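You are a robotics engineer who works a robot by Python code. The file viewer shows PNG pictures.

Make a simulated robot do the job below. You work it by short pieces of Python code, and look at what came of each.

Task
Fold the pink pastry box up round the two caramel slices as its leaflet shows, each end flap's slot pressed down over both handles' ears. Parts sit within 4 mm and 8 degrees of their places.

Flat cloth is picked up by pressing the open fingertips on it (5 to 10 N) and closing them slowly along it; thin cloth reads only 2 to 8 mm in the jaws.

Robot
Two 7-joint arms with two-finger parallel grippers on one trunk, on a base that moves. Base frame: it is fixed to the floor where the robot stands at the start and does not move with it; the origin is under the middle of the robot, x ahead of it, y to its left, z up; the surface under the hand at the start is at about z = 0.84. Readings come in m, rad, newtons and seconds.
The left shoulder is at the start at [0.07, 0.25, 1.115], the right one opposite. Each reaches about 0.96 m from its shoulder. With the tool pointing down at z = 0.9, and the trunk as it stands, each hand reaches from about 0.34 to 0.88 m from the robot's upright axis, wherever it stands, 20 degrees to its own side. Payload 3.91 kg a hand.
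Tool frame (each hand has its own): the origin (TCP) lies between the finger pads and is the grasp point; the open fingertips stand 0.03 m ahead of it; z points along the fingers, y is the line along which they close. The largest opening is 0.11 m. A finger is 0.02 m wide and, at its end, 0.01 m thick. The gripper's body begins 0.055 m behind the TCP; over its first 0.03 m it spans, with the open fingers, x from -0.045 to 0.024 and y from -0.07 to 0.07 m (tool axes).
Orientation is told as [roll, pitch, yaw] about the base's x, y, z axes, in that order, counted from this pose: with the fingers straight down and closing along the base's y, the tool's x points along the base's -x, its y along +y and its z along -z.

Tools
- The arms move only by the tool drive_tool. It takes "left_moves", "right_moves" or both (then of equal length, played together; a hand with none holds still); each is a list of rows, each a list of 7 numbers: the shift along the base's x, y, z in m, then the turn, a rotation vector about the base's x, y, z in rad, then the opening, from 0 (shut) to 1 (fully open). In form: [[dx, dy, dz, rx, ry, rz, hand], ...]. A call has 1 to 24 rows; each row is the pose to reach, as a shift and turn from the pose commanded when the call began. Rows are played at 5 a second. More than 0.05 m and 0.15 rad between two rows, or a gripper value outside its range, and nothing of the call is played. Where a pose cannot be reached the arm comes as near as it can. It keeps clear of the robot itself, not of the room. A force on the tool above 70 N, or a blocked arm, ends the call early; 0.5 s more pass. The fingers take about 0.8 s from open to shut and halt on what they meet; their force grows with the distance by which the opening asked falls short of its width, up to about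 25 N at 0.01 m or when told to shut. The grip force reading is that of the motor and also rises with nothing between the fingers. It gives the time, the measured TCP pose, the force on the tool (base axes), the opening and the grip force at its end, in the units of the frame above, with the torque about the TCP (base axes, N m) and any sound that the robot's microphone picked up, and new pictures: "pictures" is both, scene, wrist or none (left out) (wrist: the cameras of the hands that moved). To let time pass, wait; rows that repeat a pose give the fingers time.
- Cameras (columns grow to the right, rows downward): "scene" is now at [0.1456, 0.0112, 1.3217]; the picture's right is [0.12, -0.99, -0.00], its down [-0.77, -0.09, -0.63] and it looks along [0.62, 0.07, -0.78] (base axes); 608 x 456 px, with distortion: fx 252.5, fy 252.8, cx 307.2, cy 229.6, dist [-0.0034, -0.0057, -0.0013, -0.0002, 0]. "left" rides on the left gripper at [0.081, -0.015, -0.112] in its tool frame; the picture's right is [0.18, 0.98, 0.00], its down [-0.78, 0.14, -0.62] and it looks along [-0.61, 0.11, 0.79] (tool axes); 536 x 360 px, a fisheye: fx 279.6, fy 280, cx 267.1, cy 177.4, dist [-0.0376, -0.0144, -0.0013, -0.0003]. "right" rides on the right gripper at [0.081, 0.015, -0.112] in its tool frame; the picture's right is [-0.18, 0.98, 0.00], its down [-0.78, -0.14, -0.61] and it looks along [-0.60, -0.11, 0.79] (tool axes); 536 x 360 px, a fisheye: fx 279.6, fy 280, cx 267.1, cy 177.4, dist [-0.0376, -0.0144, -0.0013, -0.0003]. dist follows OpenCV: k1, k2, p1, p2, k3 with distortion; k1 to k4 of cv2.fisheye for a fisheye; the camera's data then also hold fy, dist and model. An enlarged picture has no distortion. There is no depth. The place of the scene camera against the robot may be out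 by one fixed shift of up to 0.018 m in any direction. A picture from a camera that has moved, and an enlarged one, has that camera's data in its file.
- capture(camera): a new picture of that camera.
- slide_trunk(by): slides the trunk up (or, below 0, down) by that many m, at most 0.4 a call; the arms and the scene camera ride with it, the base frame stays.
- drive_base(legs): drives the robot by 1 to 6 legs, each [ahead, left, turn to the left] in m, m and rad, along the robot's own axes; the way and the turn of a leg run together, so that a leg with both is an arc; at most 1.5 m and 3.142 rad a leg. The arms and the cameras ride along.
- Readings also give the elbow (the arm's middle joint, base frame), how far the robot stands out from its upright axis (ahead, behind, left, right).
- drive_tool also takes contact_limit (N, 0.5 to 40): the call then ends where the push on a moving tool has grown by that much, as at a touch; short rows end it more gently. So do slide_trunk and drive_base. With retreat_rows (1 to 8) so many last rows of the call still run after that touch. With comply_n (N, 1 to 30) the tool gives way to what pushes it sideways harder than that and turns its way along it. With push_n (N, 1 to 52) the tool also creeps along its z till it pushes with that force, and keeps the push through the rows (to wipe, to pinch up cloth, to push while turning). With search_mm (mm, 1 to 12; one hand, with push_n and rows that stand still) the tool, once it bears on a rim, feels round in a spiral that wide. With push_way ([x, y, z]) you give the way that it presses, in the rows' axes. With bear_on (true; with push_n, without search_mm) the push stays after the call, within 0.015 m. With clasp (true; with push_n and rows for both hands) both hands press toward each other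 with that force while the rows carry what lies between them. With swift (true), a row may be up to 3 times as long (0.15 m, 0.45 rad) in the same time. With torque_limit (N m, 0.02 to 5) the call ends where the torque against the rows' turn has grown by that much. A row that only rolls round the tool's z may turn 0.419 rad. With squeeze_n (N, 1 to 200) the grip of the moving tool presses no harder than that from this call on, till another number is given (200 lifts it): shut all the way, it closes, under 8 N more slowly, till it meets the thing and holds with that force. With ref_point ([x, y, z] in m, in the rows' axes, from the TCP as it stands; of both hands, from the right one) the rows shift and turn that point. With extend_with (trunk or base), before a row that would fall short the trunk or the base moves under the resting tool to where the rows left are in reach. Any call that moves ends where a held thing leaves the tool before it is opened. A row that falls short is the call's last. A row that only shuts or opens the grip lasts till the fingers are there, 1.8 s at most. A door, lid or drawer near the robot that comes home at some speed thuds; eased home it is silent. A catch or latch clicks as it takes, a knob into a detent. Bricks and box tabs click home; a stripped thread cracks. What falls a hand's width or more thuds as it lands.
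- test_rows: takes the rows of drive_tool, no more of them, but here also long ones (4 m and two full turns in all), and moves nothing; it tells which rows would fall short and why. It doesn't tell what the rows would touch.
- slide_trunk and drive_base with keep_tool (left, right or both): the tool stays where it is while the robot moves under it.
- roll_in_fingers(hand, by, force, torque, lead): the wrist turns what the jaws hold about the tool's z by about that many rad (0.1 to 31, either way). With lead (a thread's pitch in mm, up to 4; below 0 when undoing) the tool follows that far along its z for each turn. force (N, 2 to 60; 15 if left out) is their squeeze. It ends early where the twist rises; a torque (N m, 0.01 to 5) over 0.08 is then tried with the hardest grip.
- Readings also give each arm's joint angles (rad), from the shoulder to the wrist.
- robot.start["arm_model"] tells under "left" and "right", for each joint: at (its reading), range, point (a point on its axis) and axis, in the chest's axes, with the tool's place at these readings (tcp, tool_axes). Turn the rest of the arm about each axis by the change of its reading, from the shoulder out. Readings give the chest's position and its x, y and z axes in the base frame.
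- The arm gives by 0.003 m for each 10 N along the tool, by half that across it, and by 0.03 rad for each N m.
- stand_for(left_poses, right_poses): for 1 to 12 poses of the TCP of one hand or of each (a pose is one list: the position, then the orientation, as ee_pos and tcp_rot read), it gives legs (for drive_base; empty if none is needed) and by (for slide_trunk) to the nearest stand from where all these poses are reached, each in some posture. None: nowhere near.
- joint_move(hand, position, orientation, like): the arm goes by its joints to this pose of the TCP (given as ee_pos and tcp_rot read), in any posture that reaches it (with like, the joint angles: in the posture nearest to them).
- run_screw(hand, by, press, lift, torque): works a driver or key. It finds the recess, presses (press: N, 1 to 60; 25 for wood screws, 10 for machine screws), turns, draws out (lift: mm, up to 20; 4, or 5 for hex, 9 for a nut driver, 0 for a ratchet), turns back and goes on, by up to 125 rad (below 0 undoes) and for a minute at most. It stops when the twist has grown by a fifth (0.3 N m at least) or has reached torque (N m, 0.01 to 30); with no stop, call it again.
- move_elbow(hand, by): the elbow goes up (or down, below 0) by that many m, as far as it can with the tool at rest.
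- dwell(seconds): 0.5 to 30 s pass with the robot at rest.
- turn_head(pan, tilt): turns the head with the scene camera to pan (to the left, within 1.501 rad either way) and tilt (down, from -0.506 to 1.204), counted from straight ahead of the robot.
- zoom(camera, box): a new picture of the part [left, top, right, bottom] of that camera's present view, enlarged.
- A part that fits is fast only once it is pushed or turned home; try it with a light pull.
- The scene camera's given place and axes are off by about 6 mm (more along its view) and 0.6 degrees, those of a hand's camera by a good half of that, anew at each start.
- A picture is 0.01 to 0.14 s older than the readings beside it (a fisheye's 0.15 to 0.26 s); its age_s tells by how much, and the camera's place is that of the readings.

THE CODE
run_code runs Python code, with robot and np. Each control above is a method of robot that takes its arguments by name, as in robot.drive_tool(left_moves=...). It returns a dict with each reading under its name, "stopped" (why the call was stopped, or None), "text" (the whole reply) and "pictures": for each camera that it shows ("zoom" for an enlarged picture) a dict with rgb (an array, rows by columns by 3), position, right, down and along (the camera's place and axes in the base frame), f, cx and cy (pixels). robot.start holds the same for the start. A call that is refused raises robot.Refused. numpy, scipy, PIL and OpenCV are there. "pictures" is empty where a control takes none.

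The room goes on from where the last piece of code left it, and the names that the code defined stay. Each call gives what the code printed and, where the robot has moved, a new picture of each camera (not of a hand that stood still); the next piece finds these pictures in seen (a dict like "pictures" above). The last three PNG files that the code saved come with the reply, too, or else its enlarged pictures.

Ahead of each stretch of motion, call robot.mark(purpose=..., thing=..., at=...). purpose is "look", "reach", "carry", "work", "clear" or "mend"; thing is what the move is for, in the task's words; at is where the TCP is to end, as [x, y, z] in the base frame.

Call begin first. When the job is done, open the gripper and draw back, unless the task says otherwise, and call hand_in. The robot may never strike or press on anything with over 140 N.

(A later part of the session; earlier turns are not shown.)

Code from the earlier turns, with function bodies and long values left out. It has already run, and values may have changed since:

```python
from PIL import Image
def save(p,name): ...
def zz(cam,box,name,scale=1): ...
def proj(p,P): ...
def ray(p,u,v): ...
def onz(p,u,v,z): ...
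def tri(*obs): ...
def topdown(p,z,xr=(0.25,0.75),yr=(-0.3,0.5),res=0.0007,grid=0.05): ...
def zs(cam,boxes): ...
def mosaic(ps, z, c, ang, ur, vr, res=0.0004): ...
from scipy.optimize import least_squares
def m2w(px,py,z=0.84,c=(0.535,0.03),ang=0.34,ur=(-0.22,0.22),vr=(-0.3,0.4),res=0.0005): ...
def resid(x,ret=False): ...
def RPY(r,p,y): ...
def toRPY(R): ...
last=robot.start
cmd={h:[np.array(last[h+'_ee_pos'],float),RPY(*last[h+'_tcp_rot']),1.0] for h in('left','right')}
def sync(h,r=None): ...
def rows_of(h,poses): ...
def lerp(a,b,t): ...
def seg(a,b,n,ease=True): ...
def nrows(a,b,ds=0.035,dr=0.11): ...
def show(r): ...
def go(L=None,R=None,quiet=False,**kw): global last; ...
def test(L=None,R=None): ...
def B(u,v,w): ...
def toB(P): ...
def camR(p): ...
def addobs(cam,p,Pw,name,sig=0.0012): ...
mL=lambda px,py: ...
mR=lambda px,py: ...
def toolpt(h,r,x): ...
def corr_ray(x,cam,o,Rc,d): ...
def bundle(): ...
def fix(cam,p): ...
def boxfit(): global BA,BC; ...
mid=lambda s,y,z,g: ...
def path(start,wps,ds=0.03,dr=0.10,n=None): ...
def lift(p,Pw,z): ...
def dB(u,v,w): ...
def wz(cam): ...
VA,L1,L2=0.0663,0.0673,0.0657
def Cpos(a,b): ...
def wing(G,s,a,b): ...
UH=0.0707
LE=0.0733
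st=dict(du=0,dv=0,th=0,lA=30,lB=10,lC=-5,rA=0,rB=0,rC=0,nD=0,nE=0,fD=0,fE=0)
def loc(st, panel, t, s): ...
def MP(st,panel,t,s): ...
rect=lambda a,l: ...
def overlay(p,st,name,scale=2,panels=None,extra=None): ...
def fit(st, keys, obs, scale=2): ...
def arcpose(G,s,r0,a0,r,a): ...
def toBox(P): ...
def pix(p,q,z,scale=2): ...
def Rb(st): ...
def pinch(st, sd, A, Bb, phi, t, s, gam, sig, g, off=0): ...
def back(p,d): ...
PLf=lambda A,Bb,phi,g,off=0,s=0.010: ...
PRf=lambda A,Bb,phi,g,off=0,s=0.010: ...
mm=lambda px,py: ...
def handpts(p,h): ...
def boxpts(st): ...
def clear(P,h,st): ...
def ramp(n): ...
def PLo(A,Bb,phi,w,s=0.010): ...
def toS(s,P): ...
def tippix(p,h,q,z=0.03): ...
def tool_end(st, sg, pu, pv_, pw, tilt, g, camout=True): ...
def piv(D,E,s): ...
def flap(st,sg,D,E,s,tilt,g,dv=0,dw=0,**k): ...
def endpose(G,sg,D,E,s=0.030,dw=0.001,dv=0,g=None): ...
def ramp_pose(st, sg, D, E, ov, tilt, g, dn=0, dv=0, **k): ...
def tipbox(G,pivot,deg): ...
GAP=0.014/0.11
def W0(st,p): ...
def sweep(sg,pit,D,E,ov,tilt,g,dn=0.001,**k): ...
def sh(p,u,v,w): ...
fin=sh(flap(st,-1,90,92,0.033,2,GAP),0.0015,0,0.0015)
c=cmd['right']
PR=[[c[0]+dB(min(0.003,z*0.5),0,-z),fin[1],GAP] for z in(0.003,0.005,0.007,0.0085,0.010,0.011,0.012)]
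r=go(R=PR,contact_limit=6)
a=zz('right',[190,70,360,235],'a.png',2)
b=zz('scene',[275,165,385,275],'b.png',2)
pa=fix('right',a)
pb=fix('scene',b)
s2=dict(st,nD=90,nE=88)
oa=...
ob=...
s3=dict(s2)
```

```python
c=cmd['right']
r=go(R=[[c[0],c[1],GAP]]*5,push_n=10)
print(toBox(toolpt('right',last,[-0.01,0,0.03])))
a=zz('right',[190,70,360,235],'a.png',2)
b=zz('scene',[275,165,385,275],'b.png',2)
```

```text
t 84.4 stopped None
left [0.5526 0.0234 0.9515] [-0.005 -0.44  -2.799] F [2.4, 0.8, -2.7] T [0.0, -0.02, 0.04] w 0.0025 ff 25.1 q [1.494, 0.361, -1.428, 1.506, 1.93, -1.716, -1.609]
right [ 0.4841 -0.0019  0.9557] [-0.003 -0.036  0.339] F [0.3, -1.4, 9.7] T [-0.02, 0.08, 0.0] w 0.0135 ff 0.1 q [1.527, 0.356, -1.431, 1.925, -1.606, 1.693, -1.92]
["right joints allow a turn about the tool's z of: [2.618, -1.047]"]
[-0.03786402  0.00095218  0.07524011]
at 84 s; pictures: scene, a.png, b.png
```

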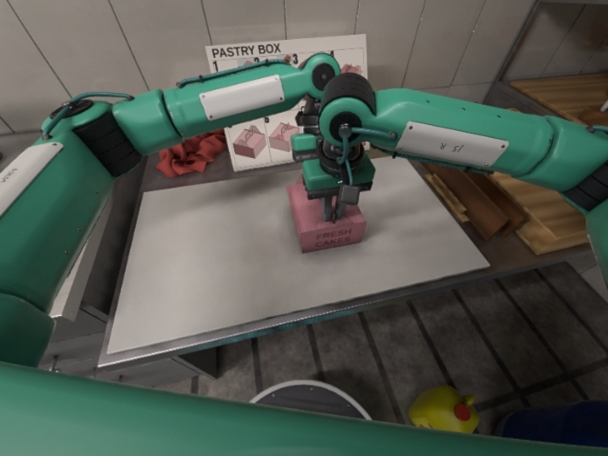

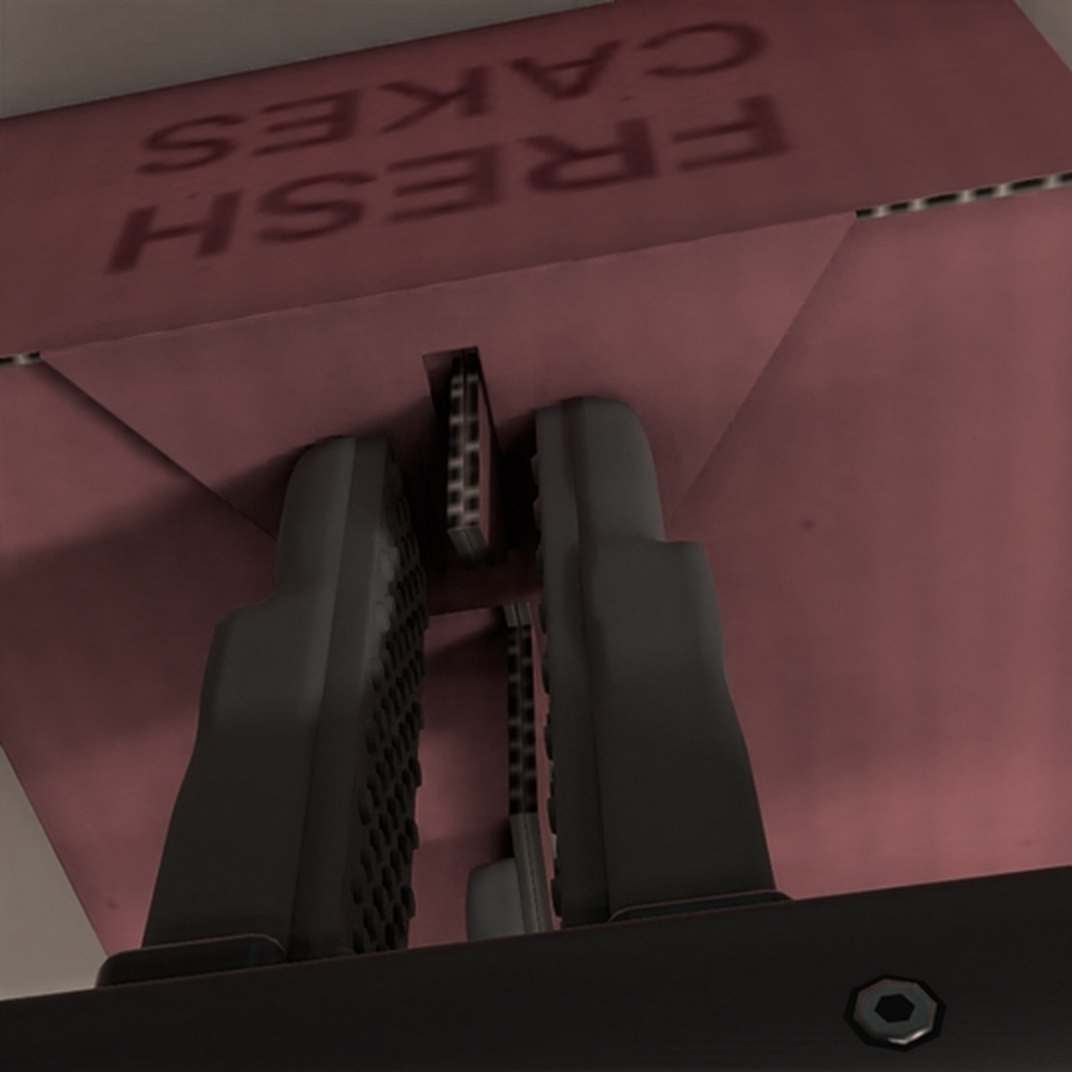

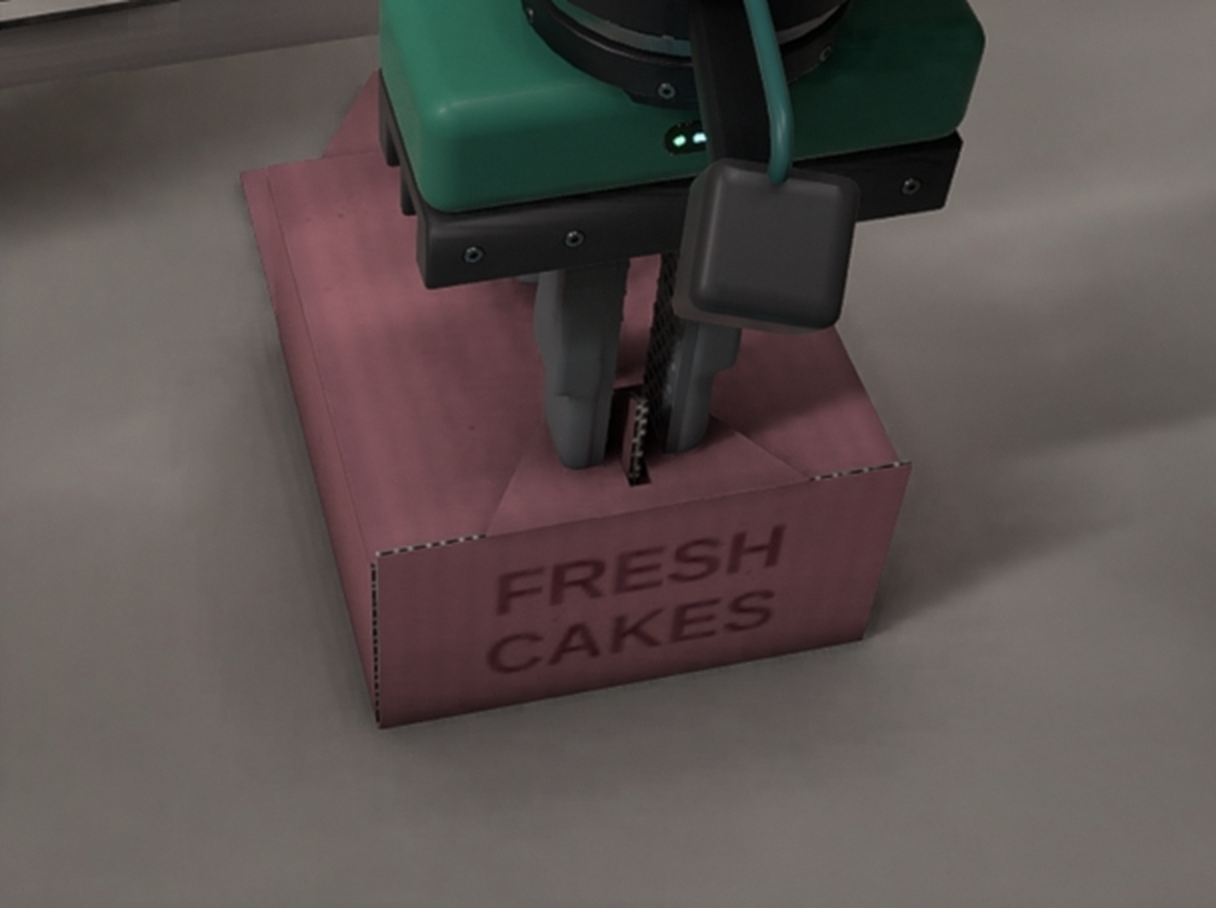

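```python
sync('right');c=cmd['right']
robot.mark(purpose='clear',thing='near end flap of the box',at=list(map(float,c[0]+[0,0,0.01])))
r=go(R=[[c[0]+[0,0,z],c[1],GAP] for z in(0.003,0.006,0.010,0.012,0.012)])
print(toBox(toolpt('right',last,[-0.01,0,0.03])))
a=zz('right',[190,70,360,235],'a.png',2)
b=zz('scene',[275,165,385,275],'b.png',2)
```

```text
t 85.5 stopped None
left [0.5515 0.0223 0.9534] [-0.006 -0.441 -2.798] F [0.2, 0.2, 1.4] T [-0.02, 0.01, -0.01] w 0.0025 ff 25.1 q [1.496, 0.363, -1.426, 1.506, 1.932, -1.717, -1.607]
right [ 0.4858 -0.0032  0.9627] [-0.006 -0.036  0.34 ] F [-0.3, -0.1, 0.1] T [-0.01, -0.03, -0.01] w 0.014 ff 0.1 q [1.538, 0.356, -1.422, 1.923, -1.593, 1.702, -1.92]
["right joints allow a turn about the tool's z of: [2.618, -1.047]"]
[-0.03669565 -0.00091979  0.08224052]
at 86 s; pictures: scene, right, a.png, b.png
```

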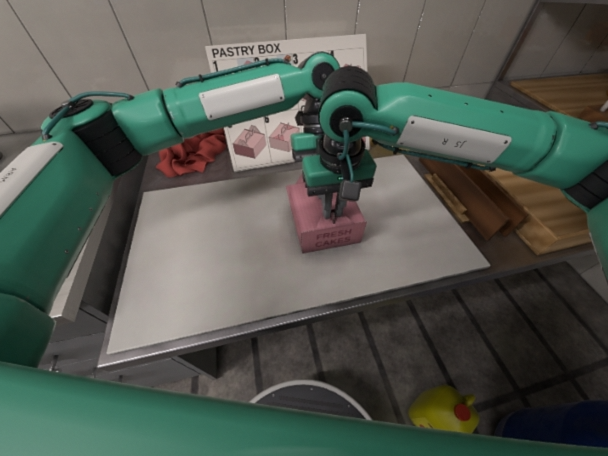

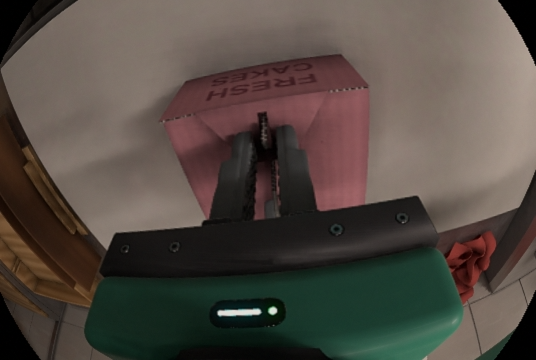

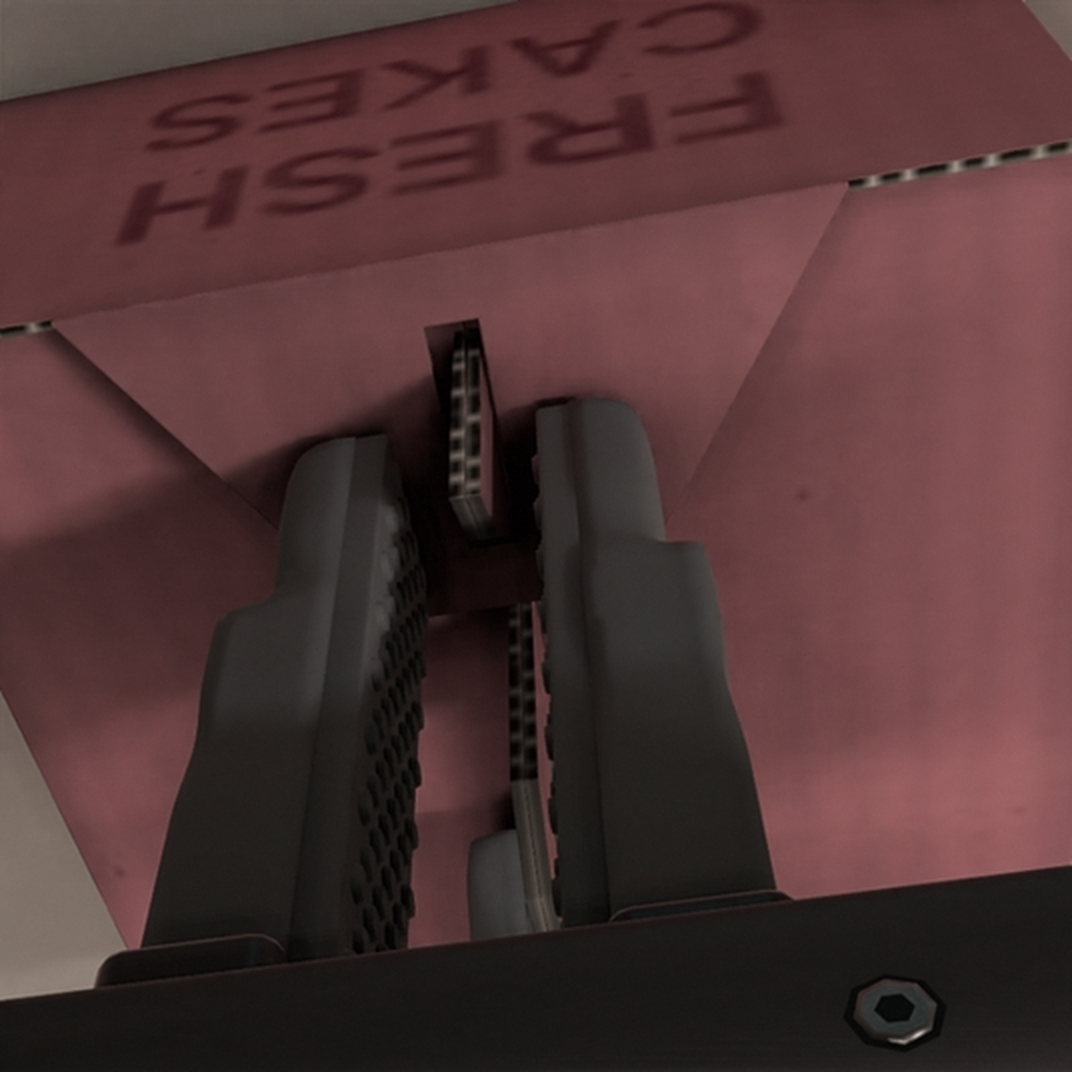

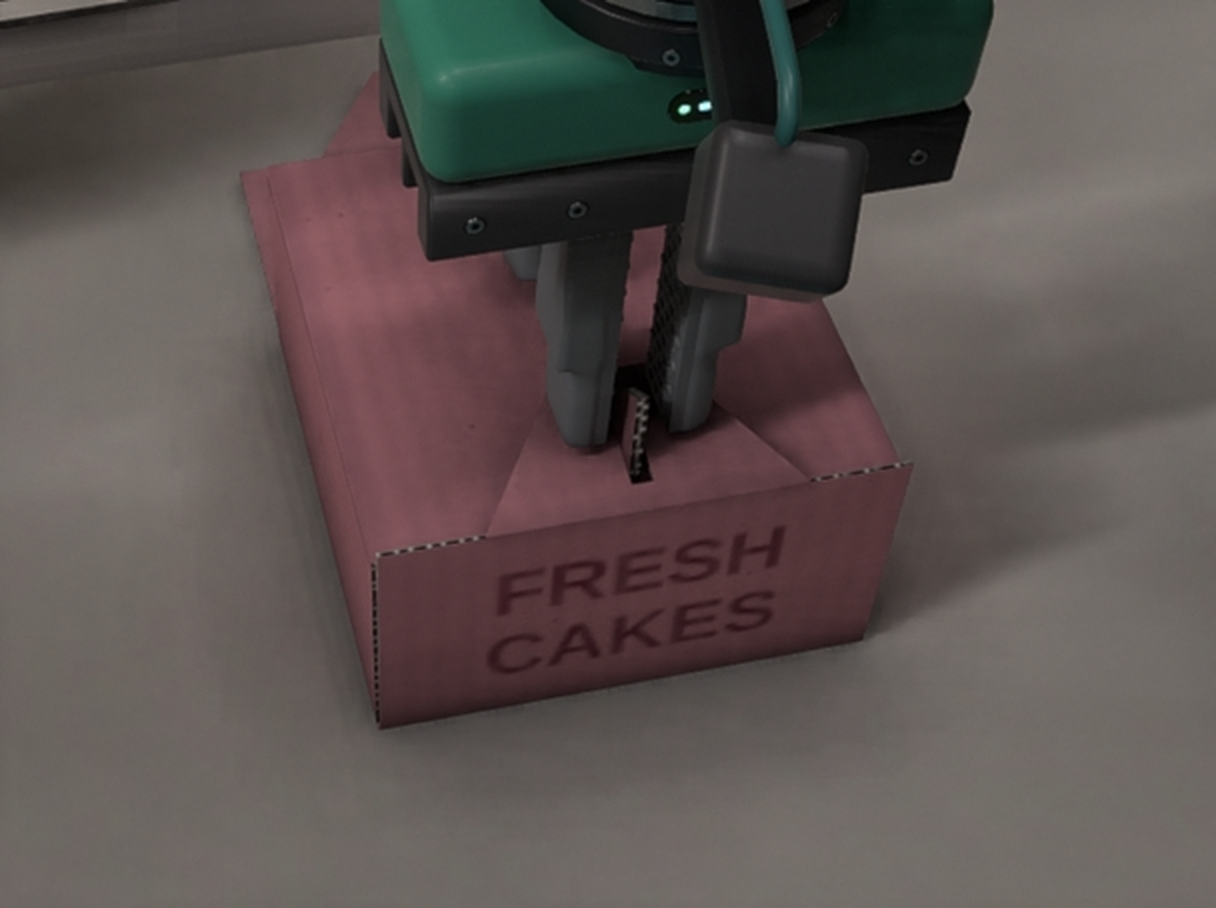

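```python
sync('right');c=cmd['right']
print(toBox(toolpt('right',last,[0.01,0,0.03])))
def backcorner(s,w,tl,g=GAP,sg=-1):
    t=np.radians(tl);return tool_end(st,sg,sg*(UH-s-0.02*np.cos(t)),-0.0003,w+0.02*np.sin(t),tl,g)
t1=backcorner(0.0275,0.0785,11)
PR=seg(c,t1,3)+[backcorner(0.028,w,11) for w in(0.0765,0.075,0.074,0.073)]
test(R=PR)
robot.mark(purpose='work',thing='near end flap over the ears',at=list(map(float,PR[-1][0])))
r=go(R=PR,contact_limit=5)
sync('right');c=cmd['right']
r=go(R=[[c[0],c[1],GAP]]*5,push_n=12,push_way=[0,0,-1])
print(toBox(toolpt('right',last,[0.01,0,0.03])))
a=zz('right',[190,70,360,235],'a.png',2)
b=zz('scene',[275,165,385,275],'b.png',2)
c=zz('left',[130,0,410,228],'c.png',2)
```

```text
[-0.05668268 -0.00091066  0.08152067]
every row is in reach
t 87.4 stopped None
left [0.5514 0.0223 0.953 ] [-0.006 -0.441 -2.798] F [0.5, 0.5, 0.4] T [0.01, -0.02, 0.01] w 0.0025 ff 25.0 q [1.496, 0.363, -1.426, 1.506, 1.932, -1.716, -1.607]
right [0.494  0.0011 0.9543] [ 0.002 -0.192  0.341] F [-0.7, 0.4, 2.1] T [0.0, 0.0, 0.0] w 0.0139 ff 0.0 q [1.532, 0.379, -1.442, 1.993, -1.745, 1.63, -1.887]
["right joints allow a turn about the tool's z of: [4.887, -1.047]"]
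t 88.6 stopped None
left [0.5511 0.0222 0.952 ] [-0.005 -0.437 -2.796] F [0.7, 0.0, -6.8] T [0.04, -0.12, 0.01] w 0.0025 ff 24.5 q [1.494, 0.363, -1.429, 1.51, 1.927, -1.712, -1.607]
right [ 4.928e-01 -1.000e-04  9.550e-01] [ 0.    -0.194  0.341] F [-0.5, -0.3, 11.4] T [-0.05, 0.05, -0.01] w 0.0139 ff 0.0 q [1.529, 0.379, -1.445, 1.993, -1.751, 1.628, -1.887]
["right joints allow a turn about the tool's z of: [4.887, -1.047]"]
[-0.04416432 -0.00015228  0.07279553]
at 89 s; pictures: scene, right, a.png, b.png, c.png
```

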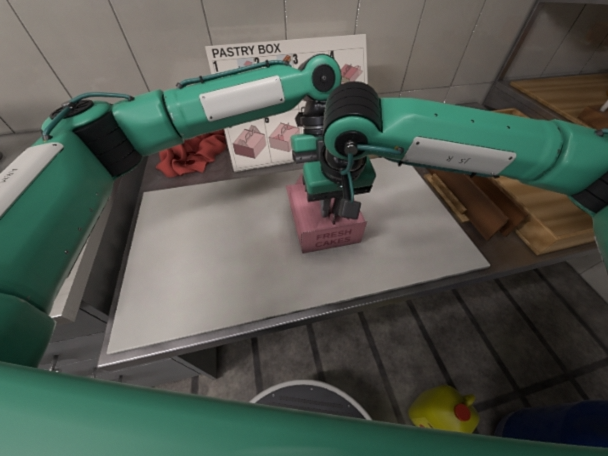

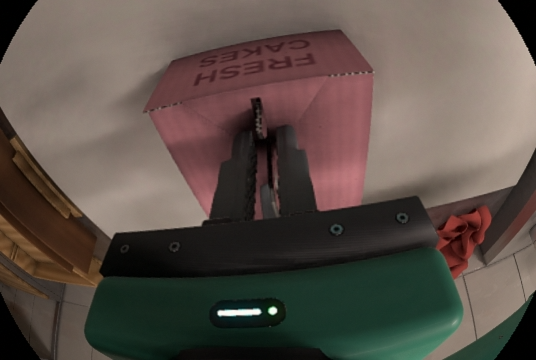

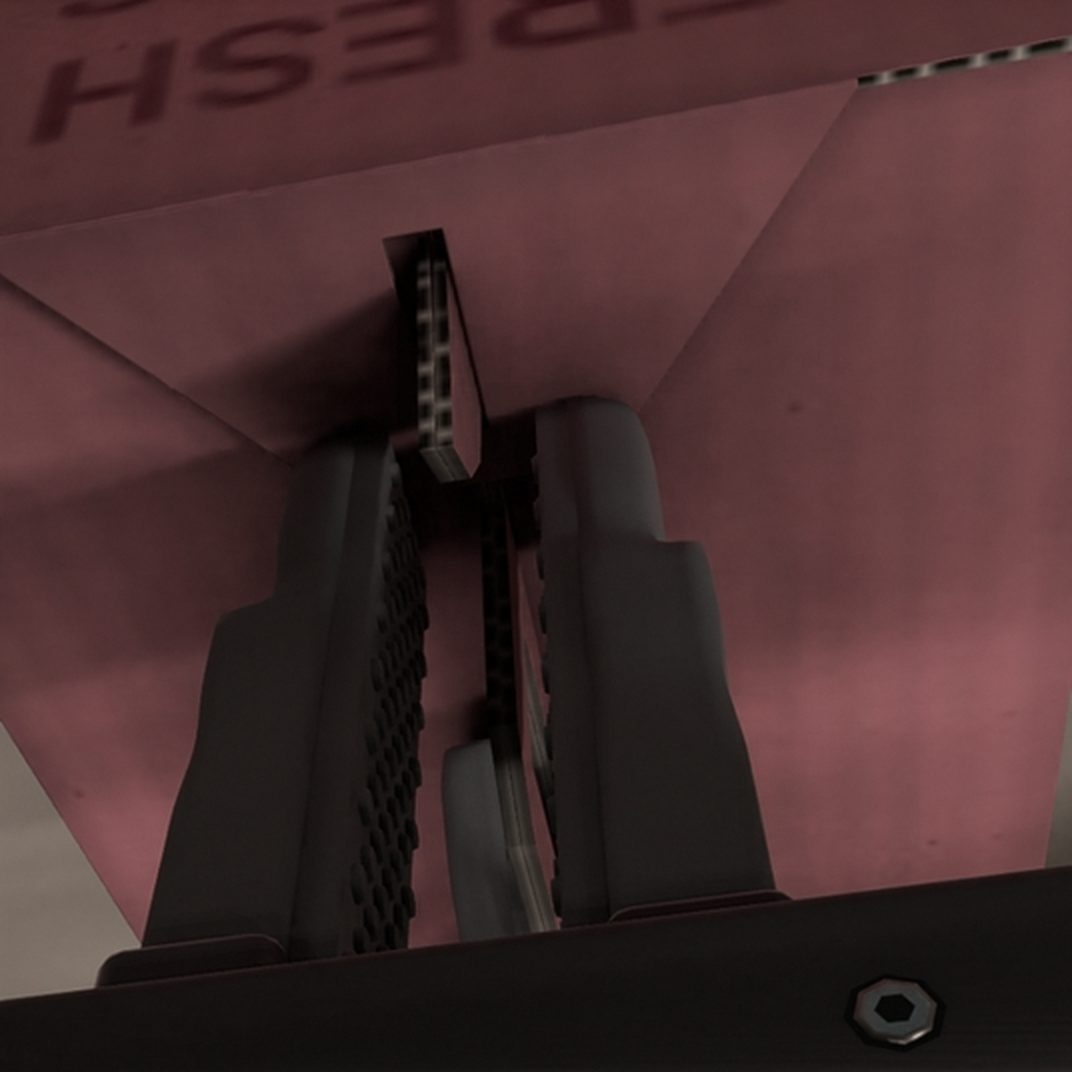

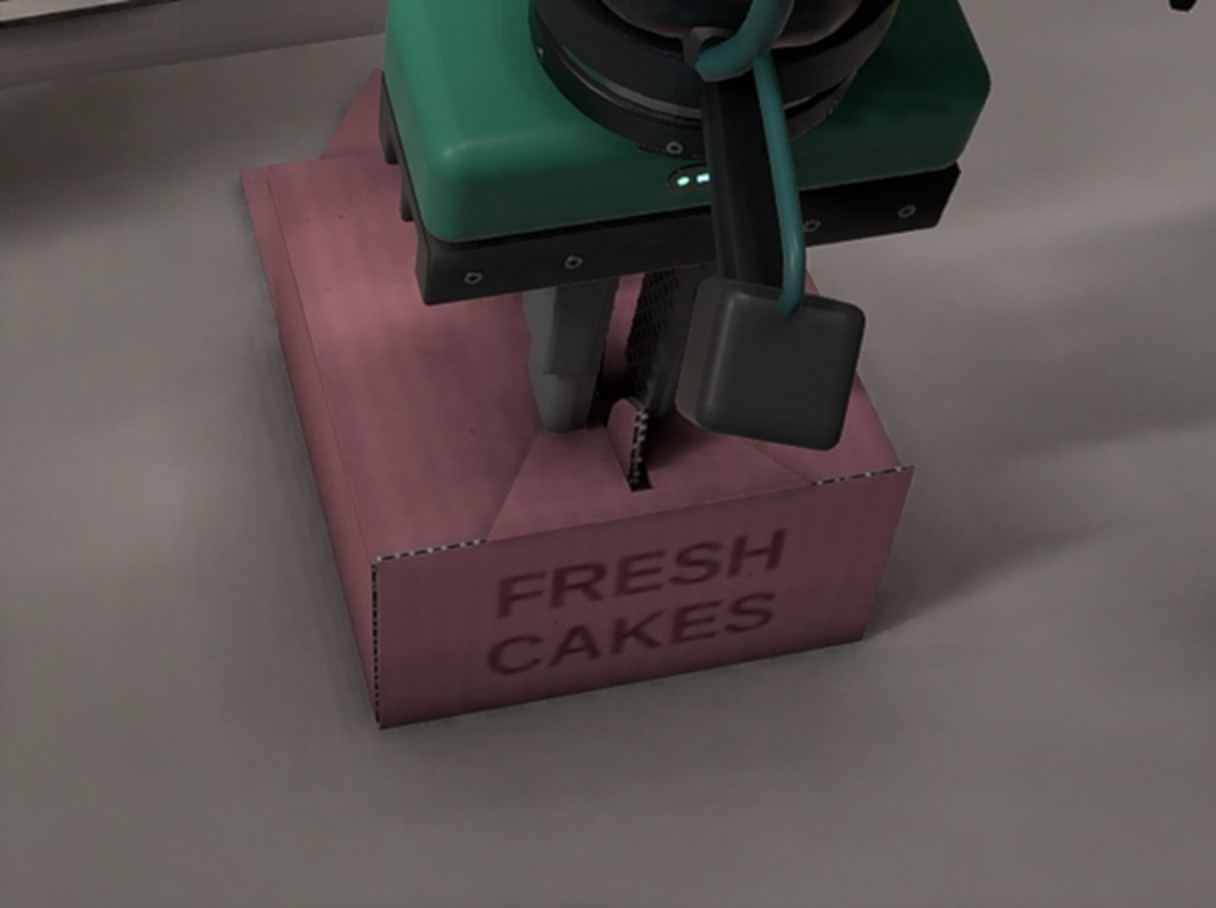

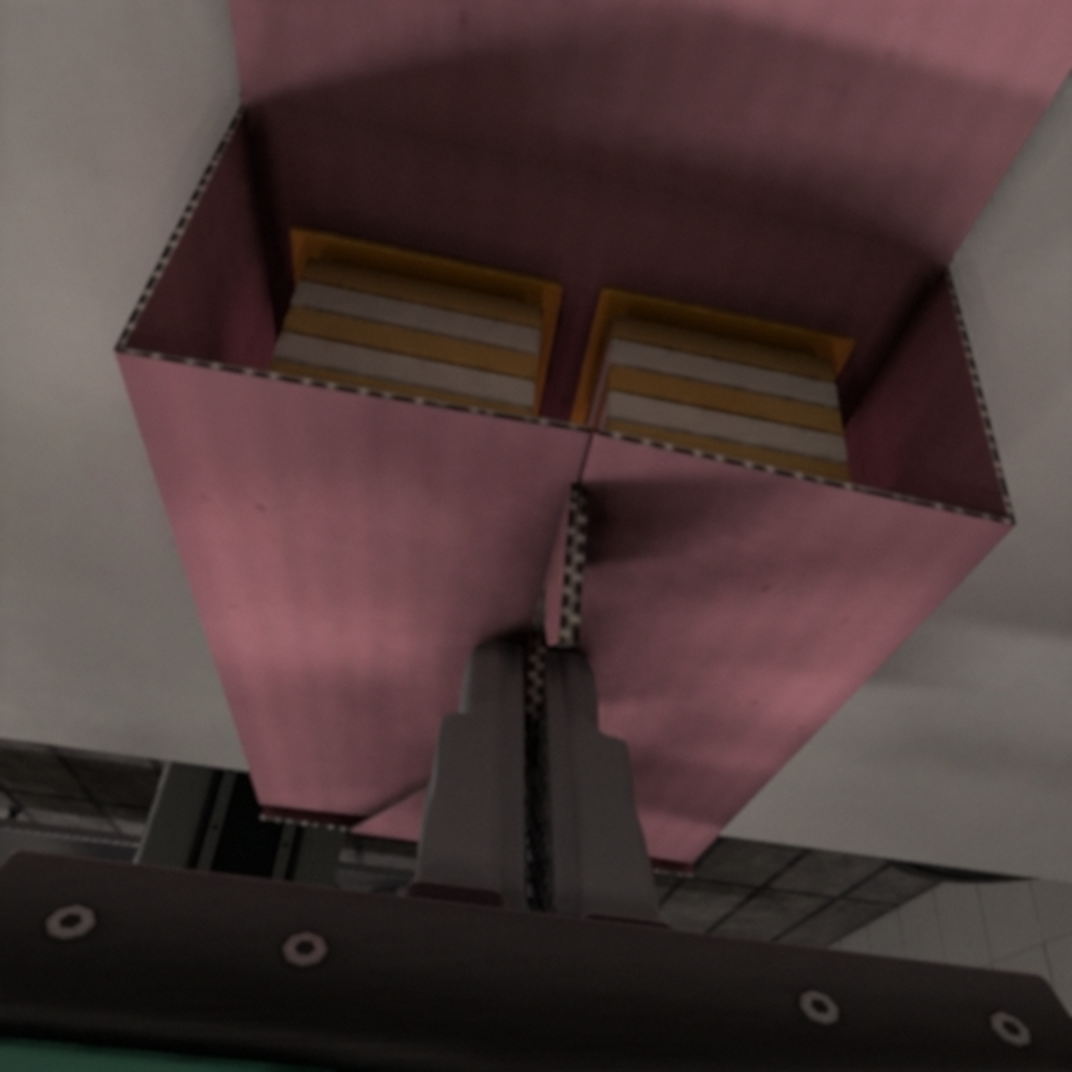

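```python
sync('right');c=cmd['right'];cl=cmd['left']
robot.mark(purpose='clear',thing='near end flap of the box',at=list(map(float,c[0]+[0,0,0.016])))
PR=[[c[0]+dB(du,0,z),c[1],GAP] for du,z in((0,0.004),(0,0.008),(-0.001,0.013),(-0.002,0.017),(-0.003,0.020),(-0.003,0.020))]
l2=sh(cl,0,-0.0007,0)
r=go([cl,cl,cl,l2,l2,l2],PR)
print(toBox(toolpt('right',last,[0.01,0,0.03])))
a=zz('right',[190,50,360,215],'a.png',2)
b=zz('scene',[275,165,385,275],'b.png',2)
```

```text
t 89.9 stopped None
left [0.5524 0.0214 0.9526] [-0.004 -0.442 -2.799] F [-0.1, 0.1, 1.5] T [-0.03, 0.06, 0.06] w 0.0025 ff 24.9 q [1.496, 0.361, -1.426, 1.506, 1.932, -1.717, -1.607]
right [ 0.4879 -0.0019  0.9709] [ 0.    -0.192  0.341] F [1.0, 0.2, -0.6] T [0.01, -0.04, -0.02] w 0.0138 ff 0.1 q [1.55, 0.38, -1.424, 2.004, -1.719, 1.648, -1.878]
["left joints allow a turn about the tool's z of: [1.396, -5.061]", "right joints allow a turn about the tool's z of: [4.887, -1.047]"]
[-0.04944684 -0.0002128   0.08870365]
at 90 s; pictures: scene, right, a.png, b.png
```

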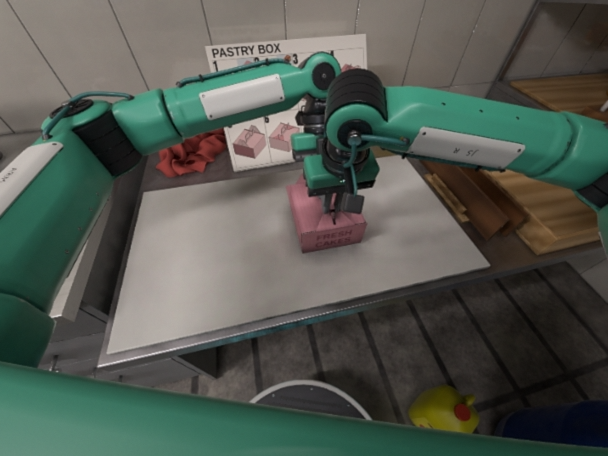

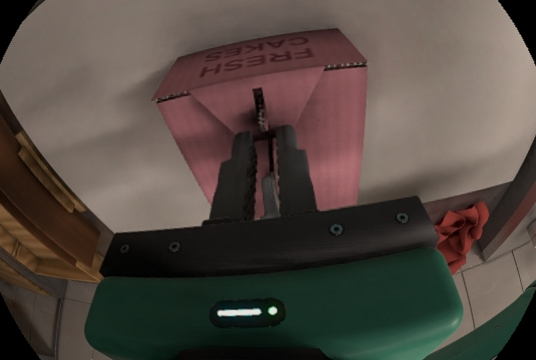

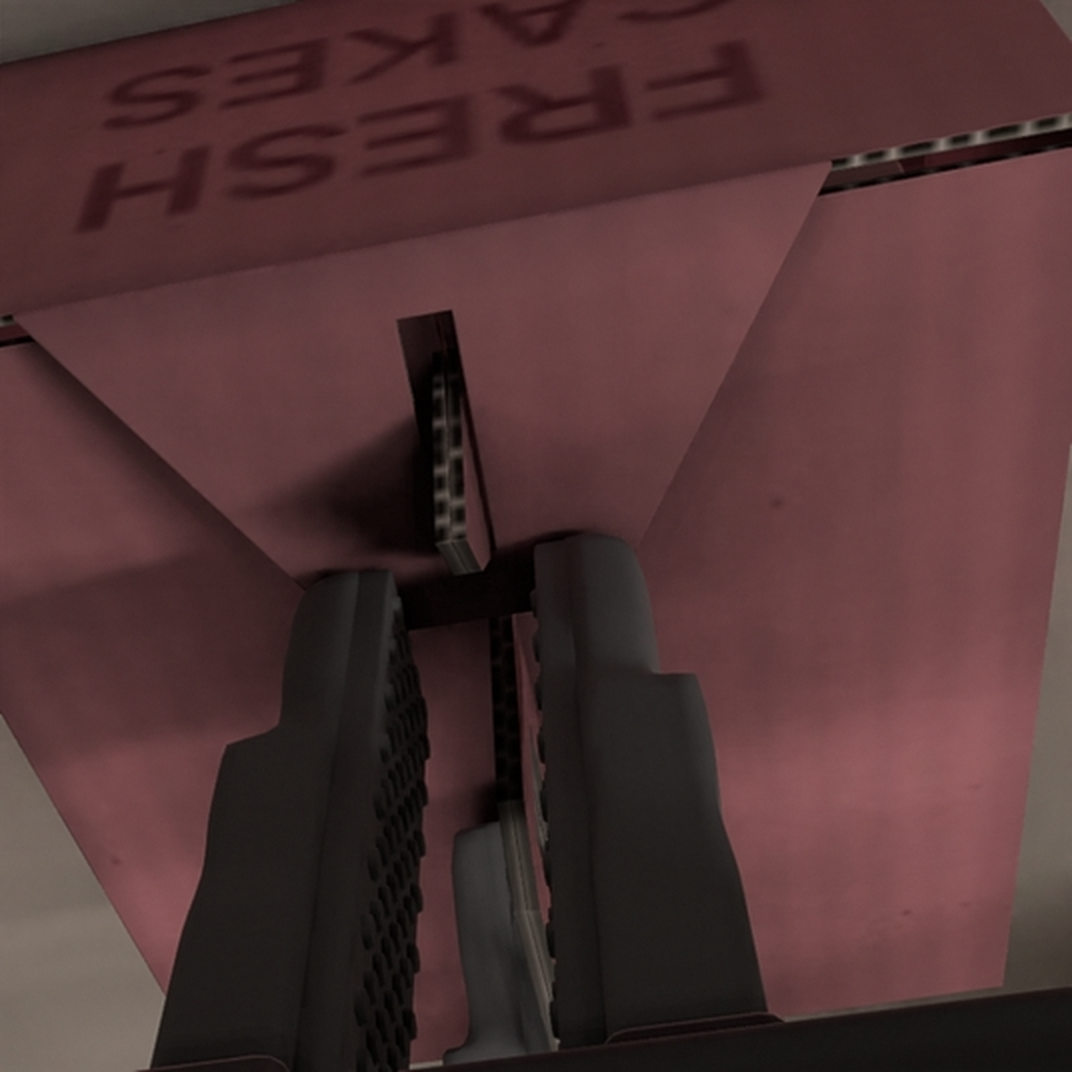

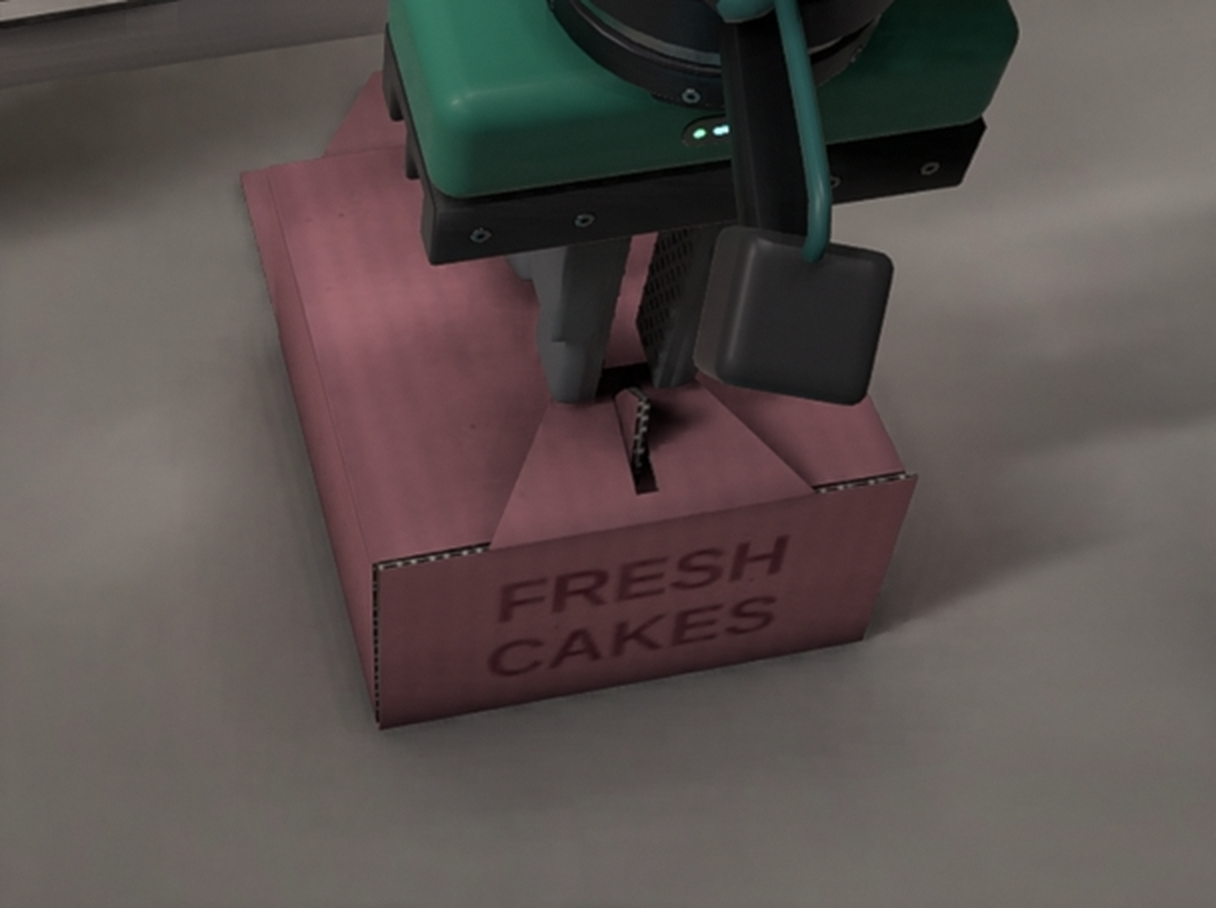

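```python
c=zz('left',[130,0,410,228],'c.png',2)
z=zz('right',[235,80,295,140],'a.png',2);pz=fix('right',z)
Image.fromarray(np.clip((z['rgb']/255.)**0.55*255,0,255).astype(np.uint8)).resize((1072,1072),Image.LANCZOS).save('a.png')
b=zz('scene',[236,118,296,163],'b.png',2)
```

```text
at 90 s; pictures: c.png, a.png, b.png
```

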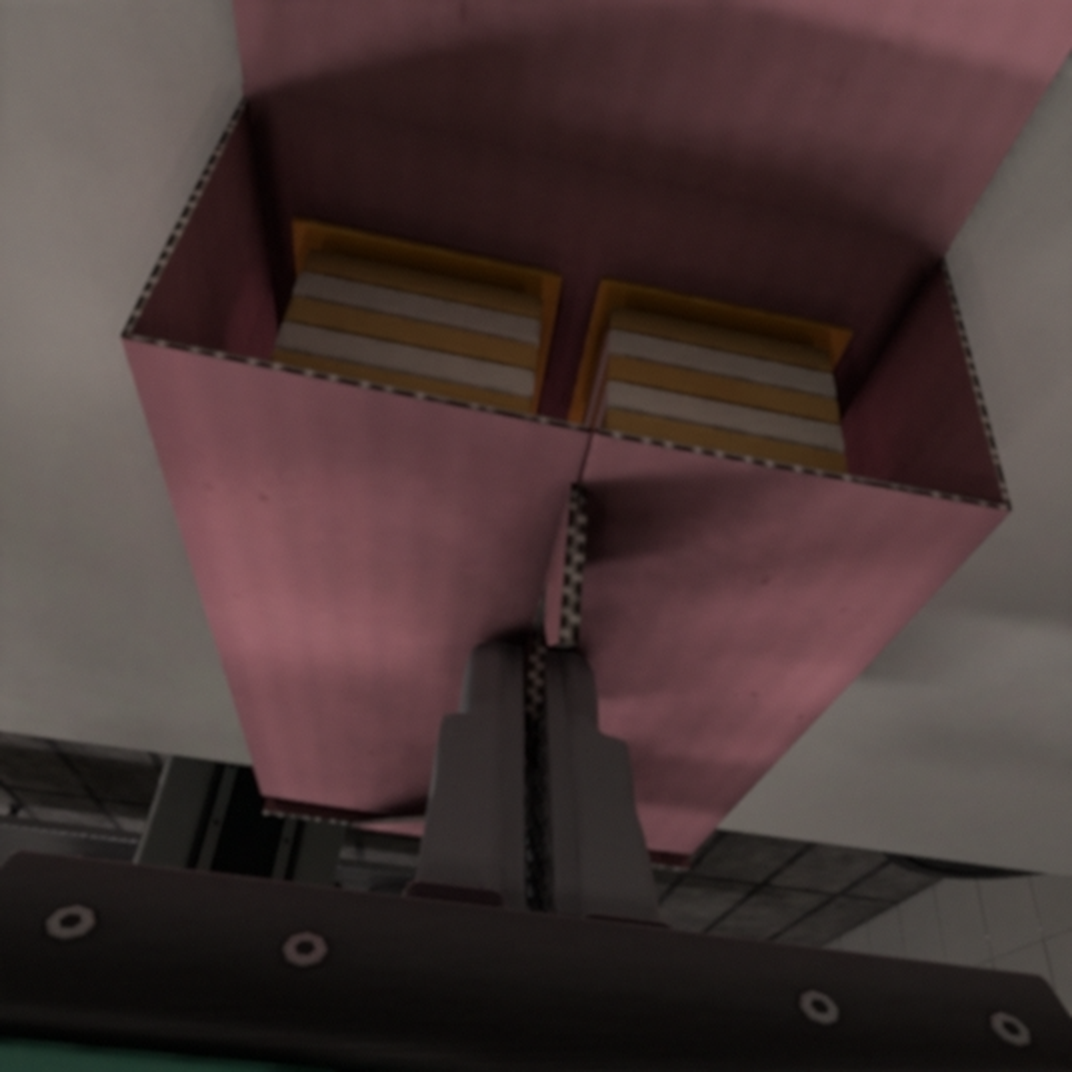

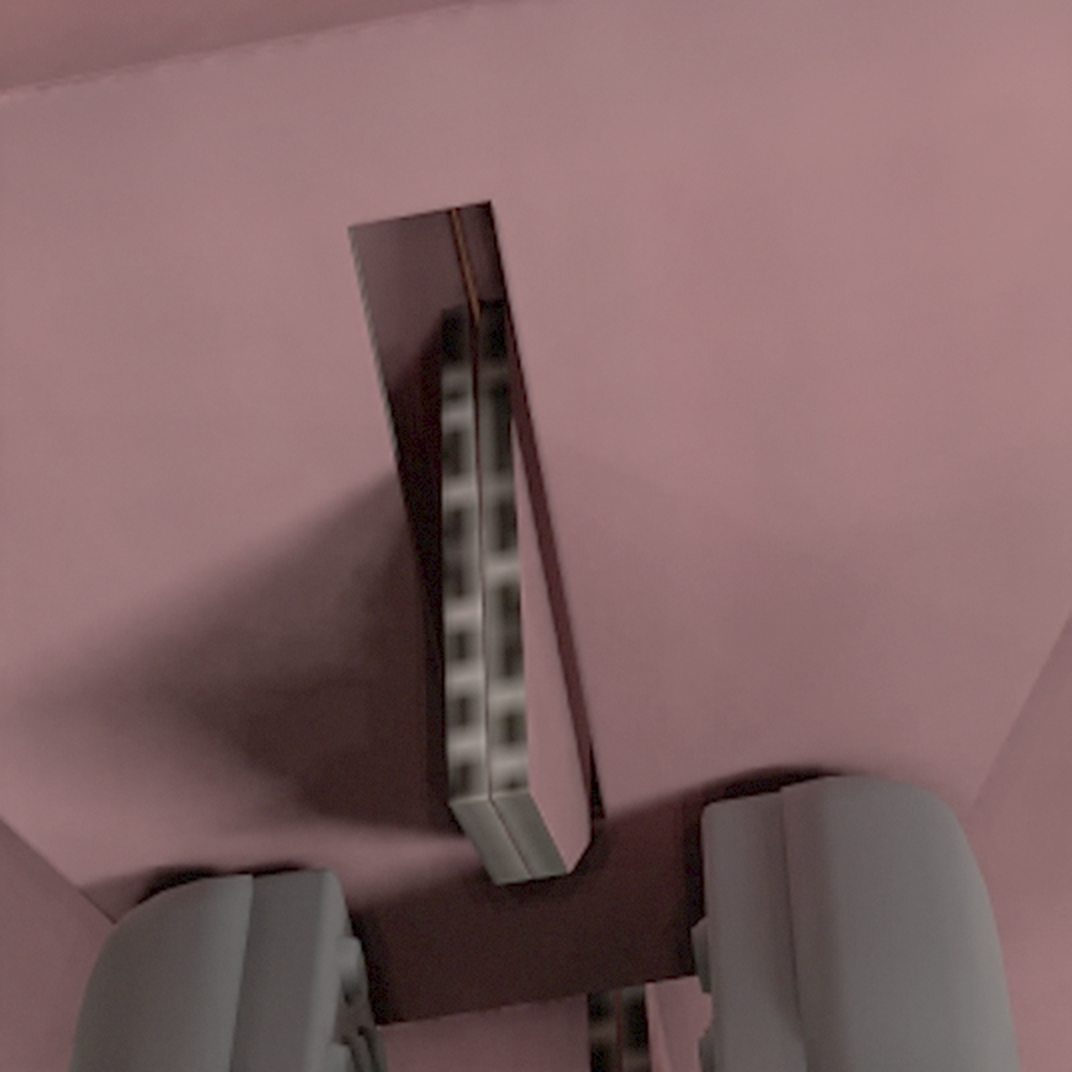

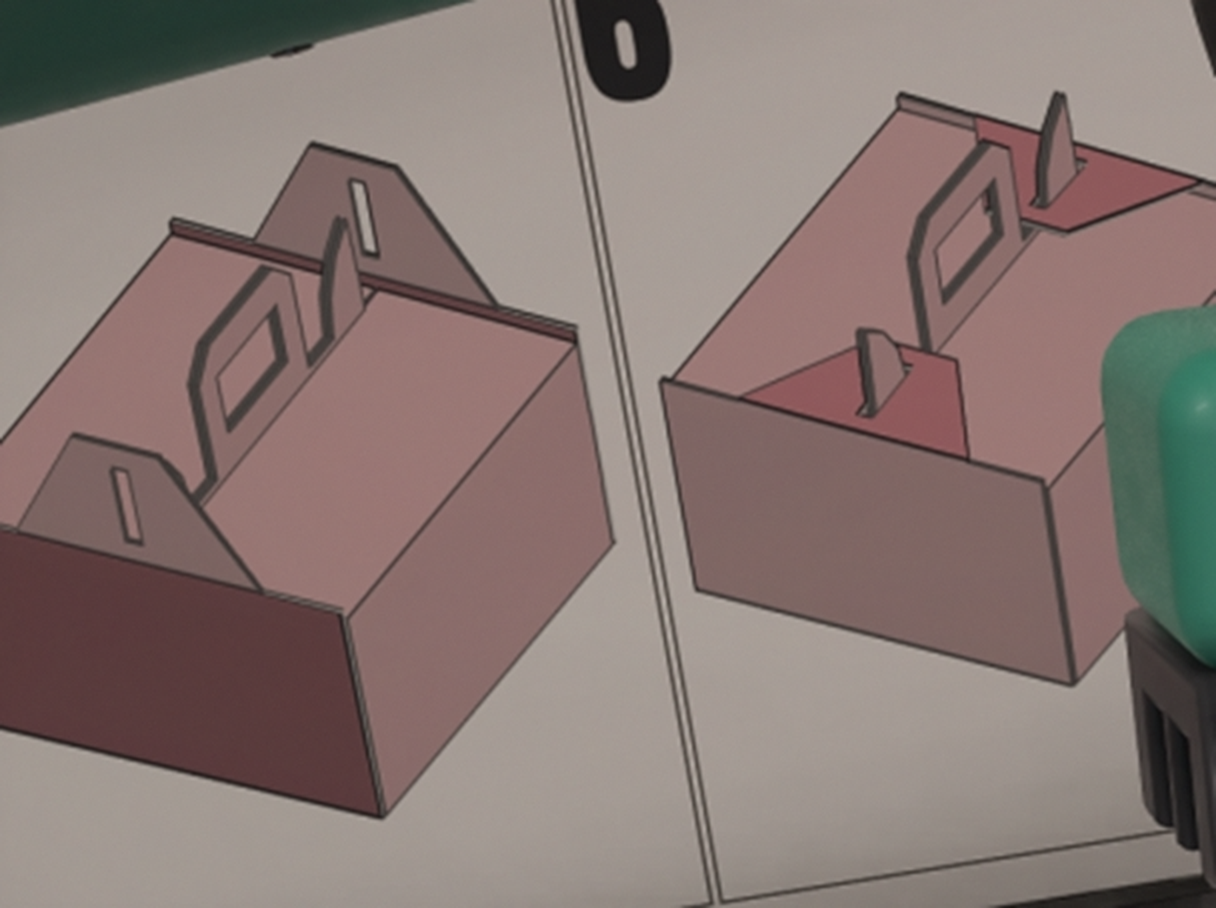

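```python
pa=fix('right',a)
s2=dict(st,nD=87,nE=72)
oa=[(pa,(18,315),'nD',-0.04,LE),(pa,(832,161),'nD',0.04,LE),(pa,(397,319),'nE',-0.0027,0.0068),(pa,(453,310),'nE',0.0027,0.0068),(pz,(607,817),'nE',0.0027,0.0315)]
# line constraints: slanted edges and tip edge
def fit2(s,keys,obs,lines,scale=2):
    def f(x):
        q=dict(s);q.update(zip(keys,x));r=[(proj(p,MP(q,pn,t,ss))+0.5)*scale-np.array(px) for p,px,pn,t,ss in obs]
        for p,px,pn,a_,b_ in lines:
            A_,B_=[(proj(p,MP(q,pn,*e))+0.5)*scale for e in(a_,b_)];d=(B_-A_)/np.linalg.norm(B_-A_);e=np.array(px)-A_;r.append([e[0]*d[1]-e[1]*d[0]])
        return np.concatenate(r+[1e-3*(x-x0)])
    x0=np.array([s[k] for k in keys],float);so=least_squares(f,x0,x_scale=[0.001 if k in('du','dv') else 1 for k in keys])
    s.update(zip(keys,map(float,so.x)));print({k:round(s[k],4 if k in('du','dv') else 1) for k in keys},np.round(so.fun[:-len(keys)]).astype(int))
ln=[(pa,(305,590),'nE',(-0.04,0),(-0.0143,0.0392)),(pa,(638,552),'nE',(0.04,0),(0.0143,0.0392)),(pa,(412,630),'nE',(-0.0143,0.0392),(0.0143,0.0392)),(pa,(530,611),'nE',(-0.0143,0.0392),(0.0143,0.0392)),(pa,(0,66),'F',(-UH,-VA),(-UH,VA)),(pa,(300,1),'F',(-UH,-VA),(-UH,VA))]
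fit2(s2,['du','dv','th','nD','nE'],oa,ln)
Rt=RPY(*last['right_tcp_rot']);print('tab tip in tool',Rt.T@(MP(s2,'nE',0,0.0392)-last['right_ee_pos']))
for q in[(392,571),(534,545)]: print(tippix(pa,'right',q)[0].round(4))
overlay(pa,s2,'a.png',panels=['nD','nE','lC','rC'])
```

```text
{'du': -0.0002, 'dv': -0.0126, 'th': -0.9, 'nD': 87.4, 'nE': 71.9} [-1  2 -1  1  2  0  0 -1 -1 -4  2 -2  2  2 -1  1]
tab tip in tool [-0.00038896  0.00102836  0.03370476]
[ 0.0092 -0.0069  0.03  ]
[0.0095 0.0079 0.03  ]
at 90 s; pictures: a.png
```

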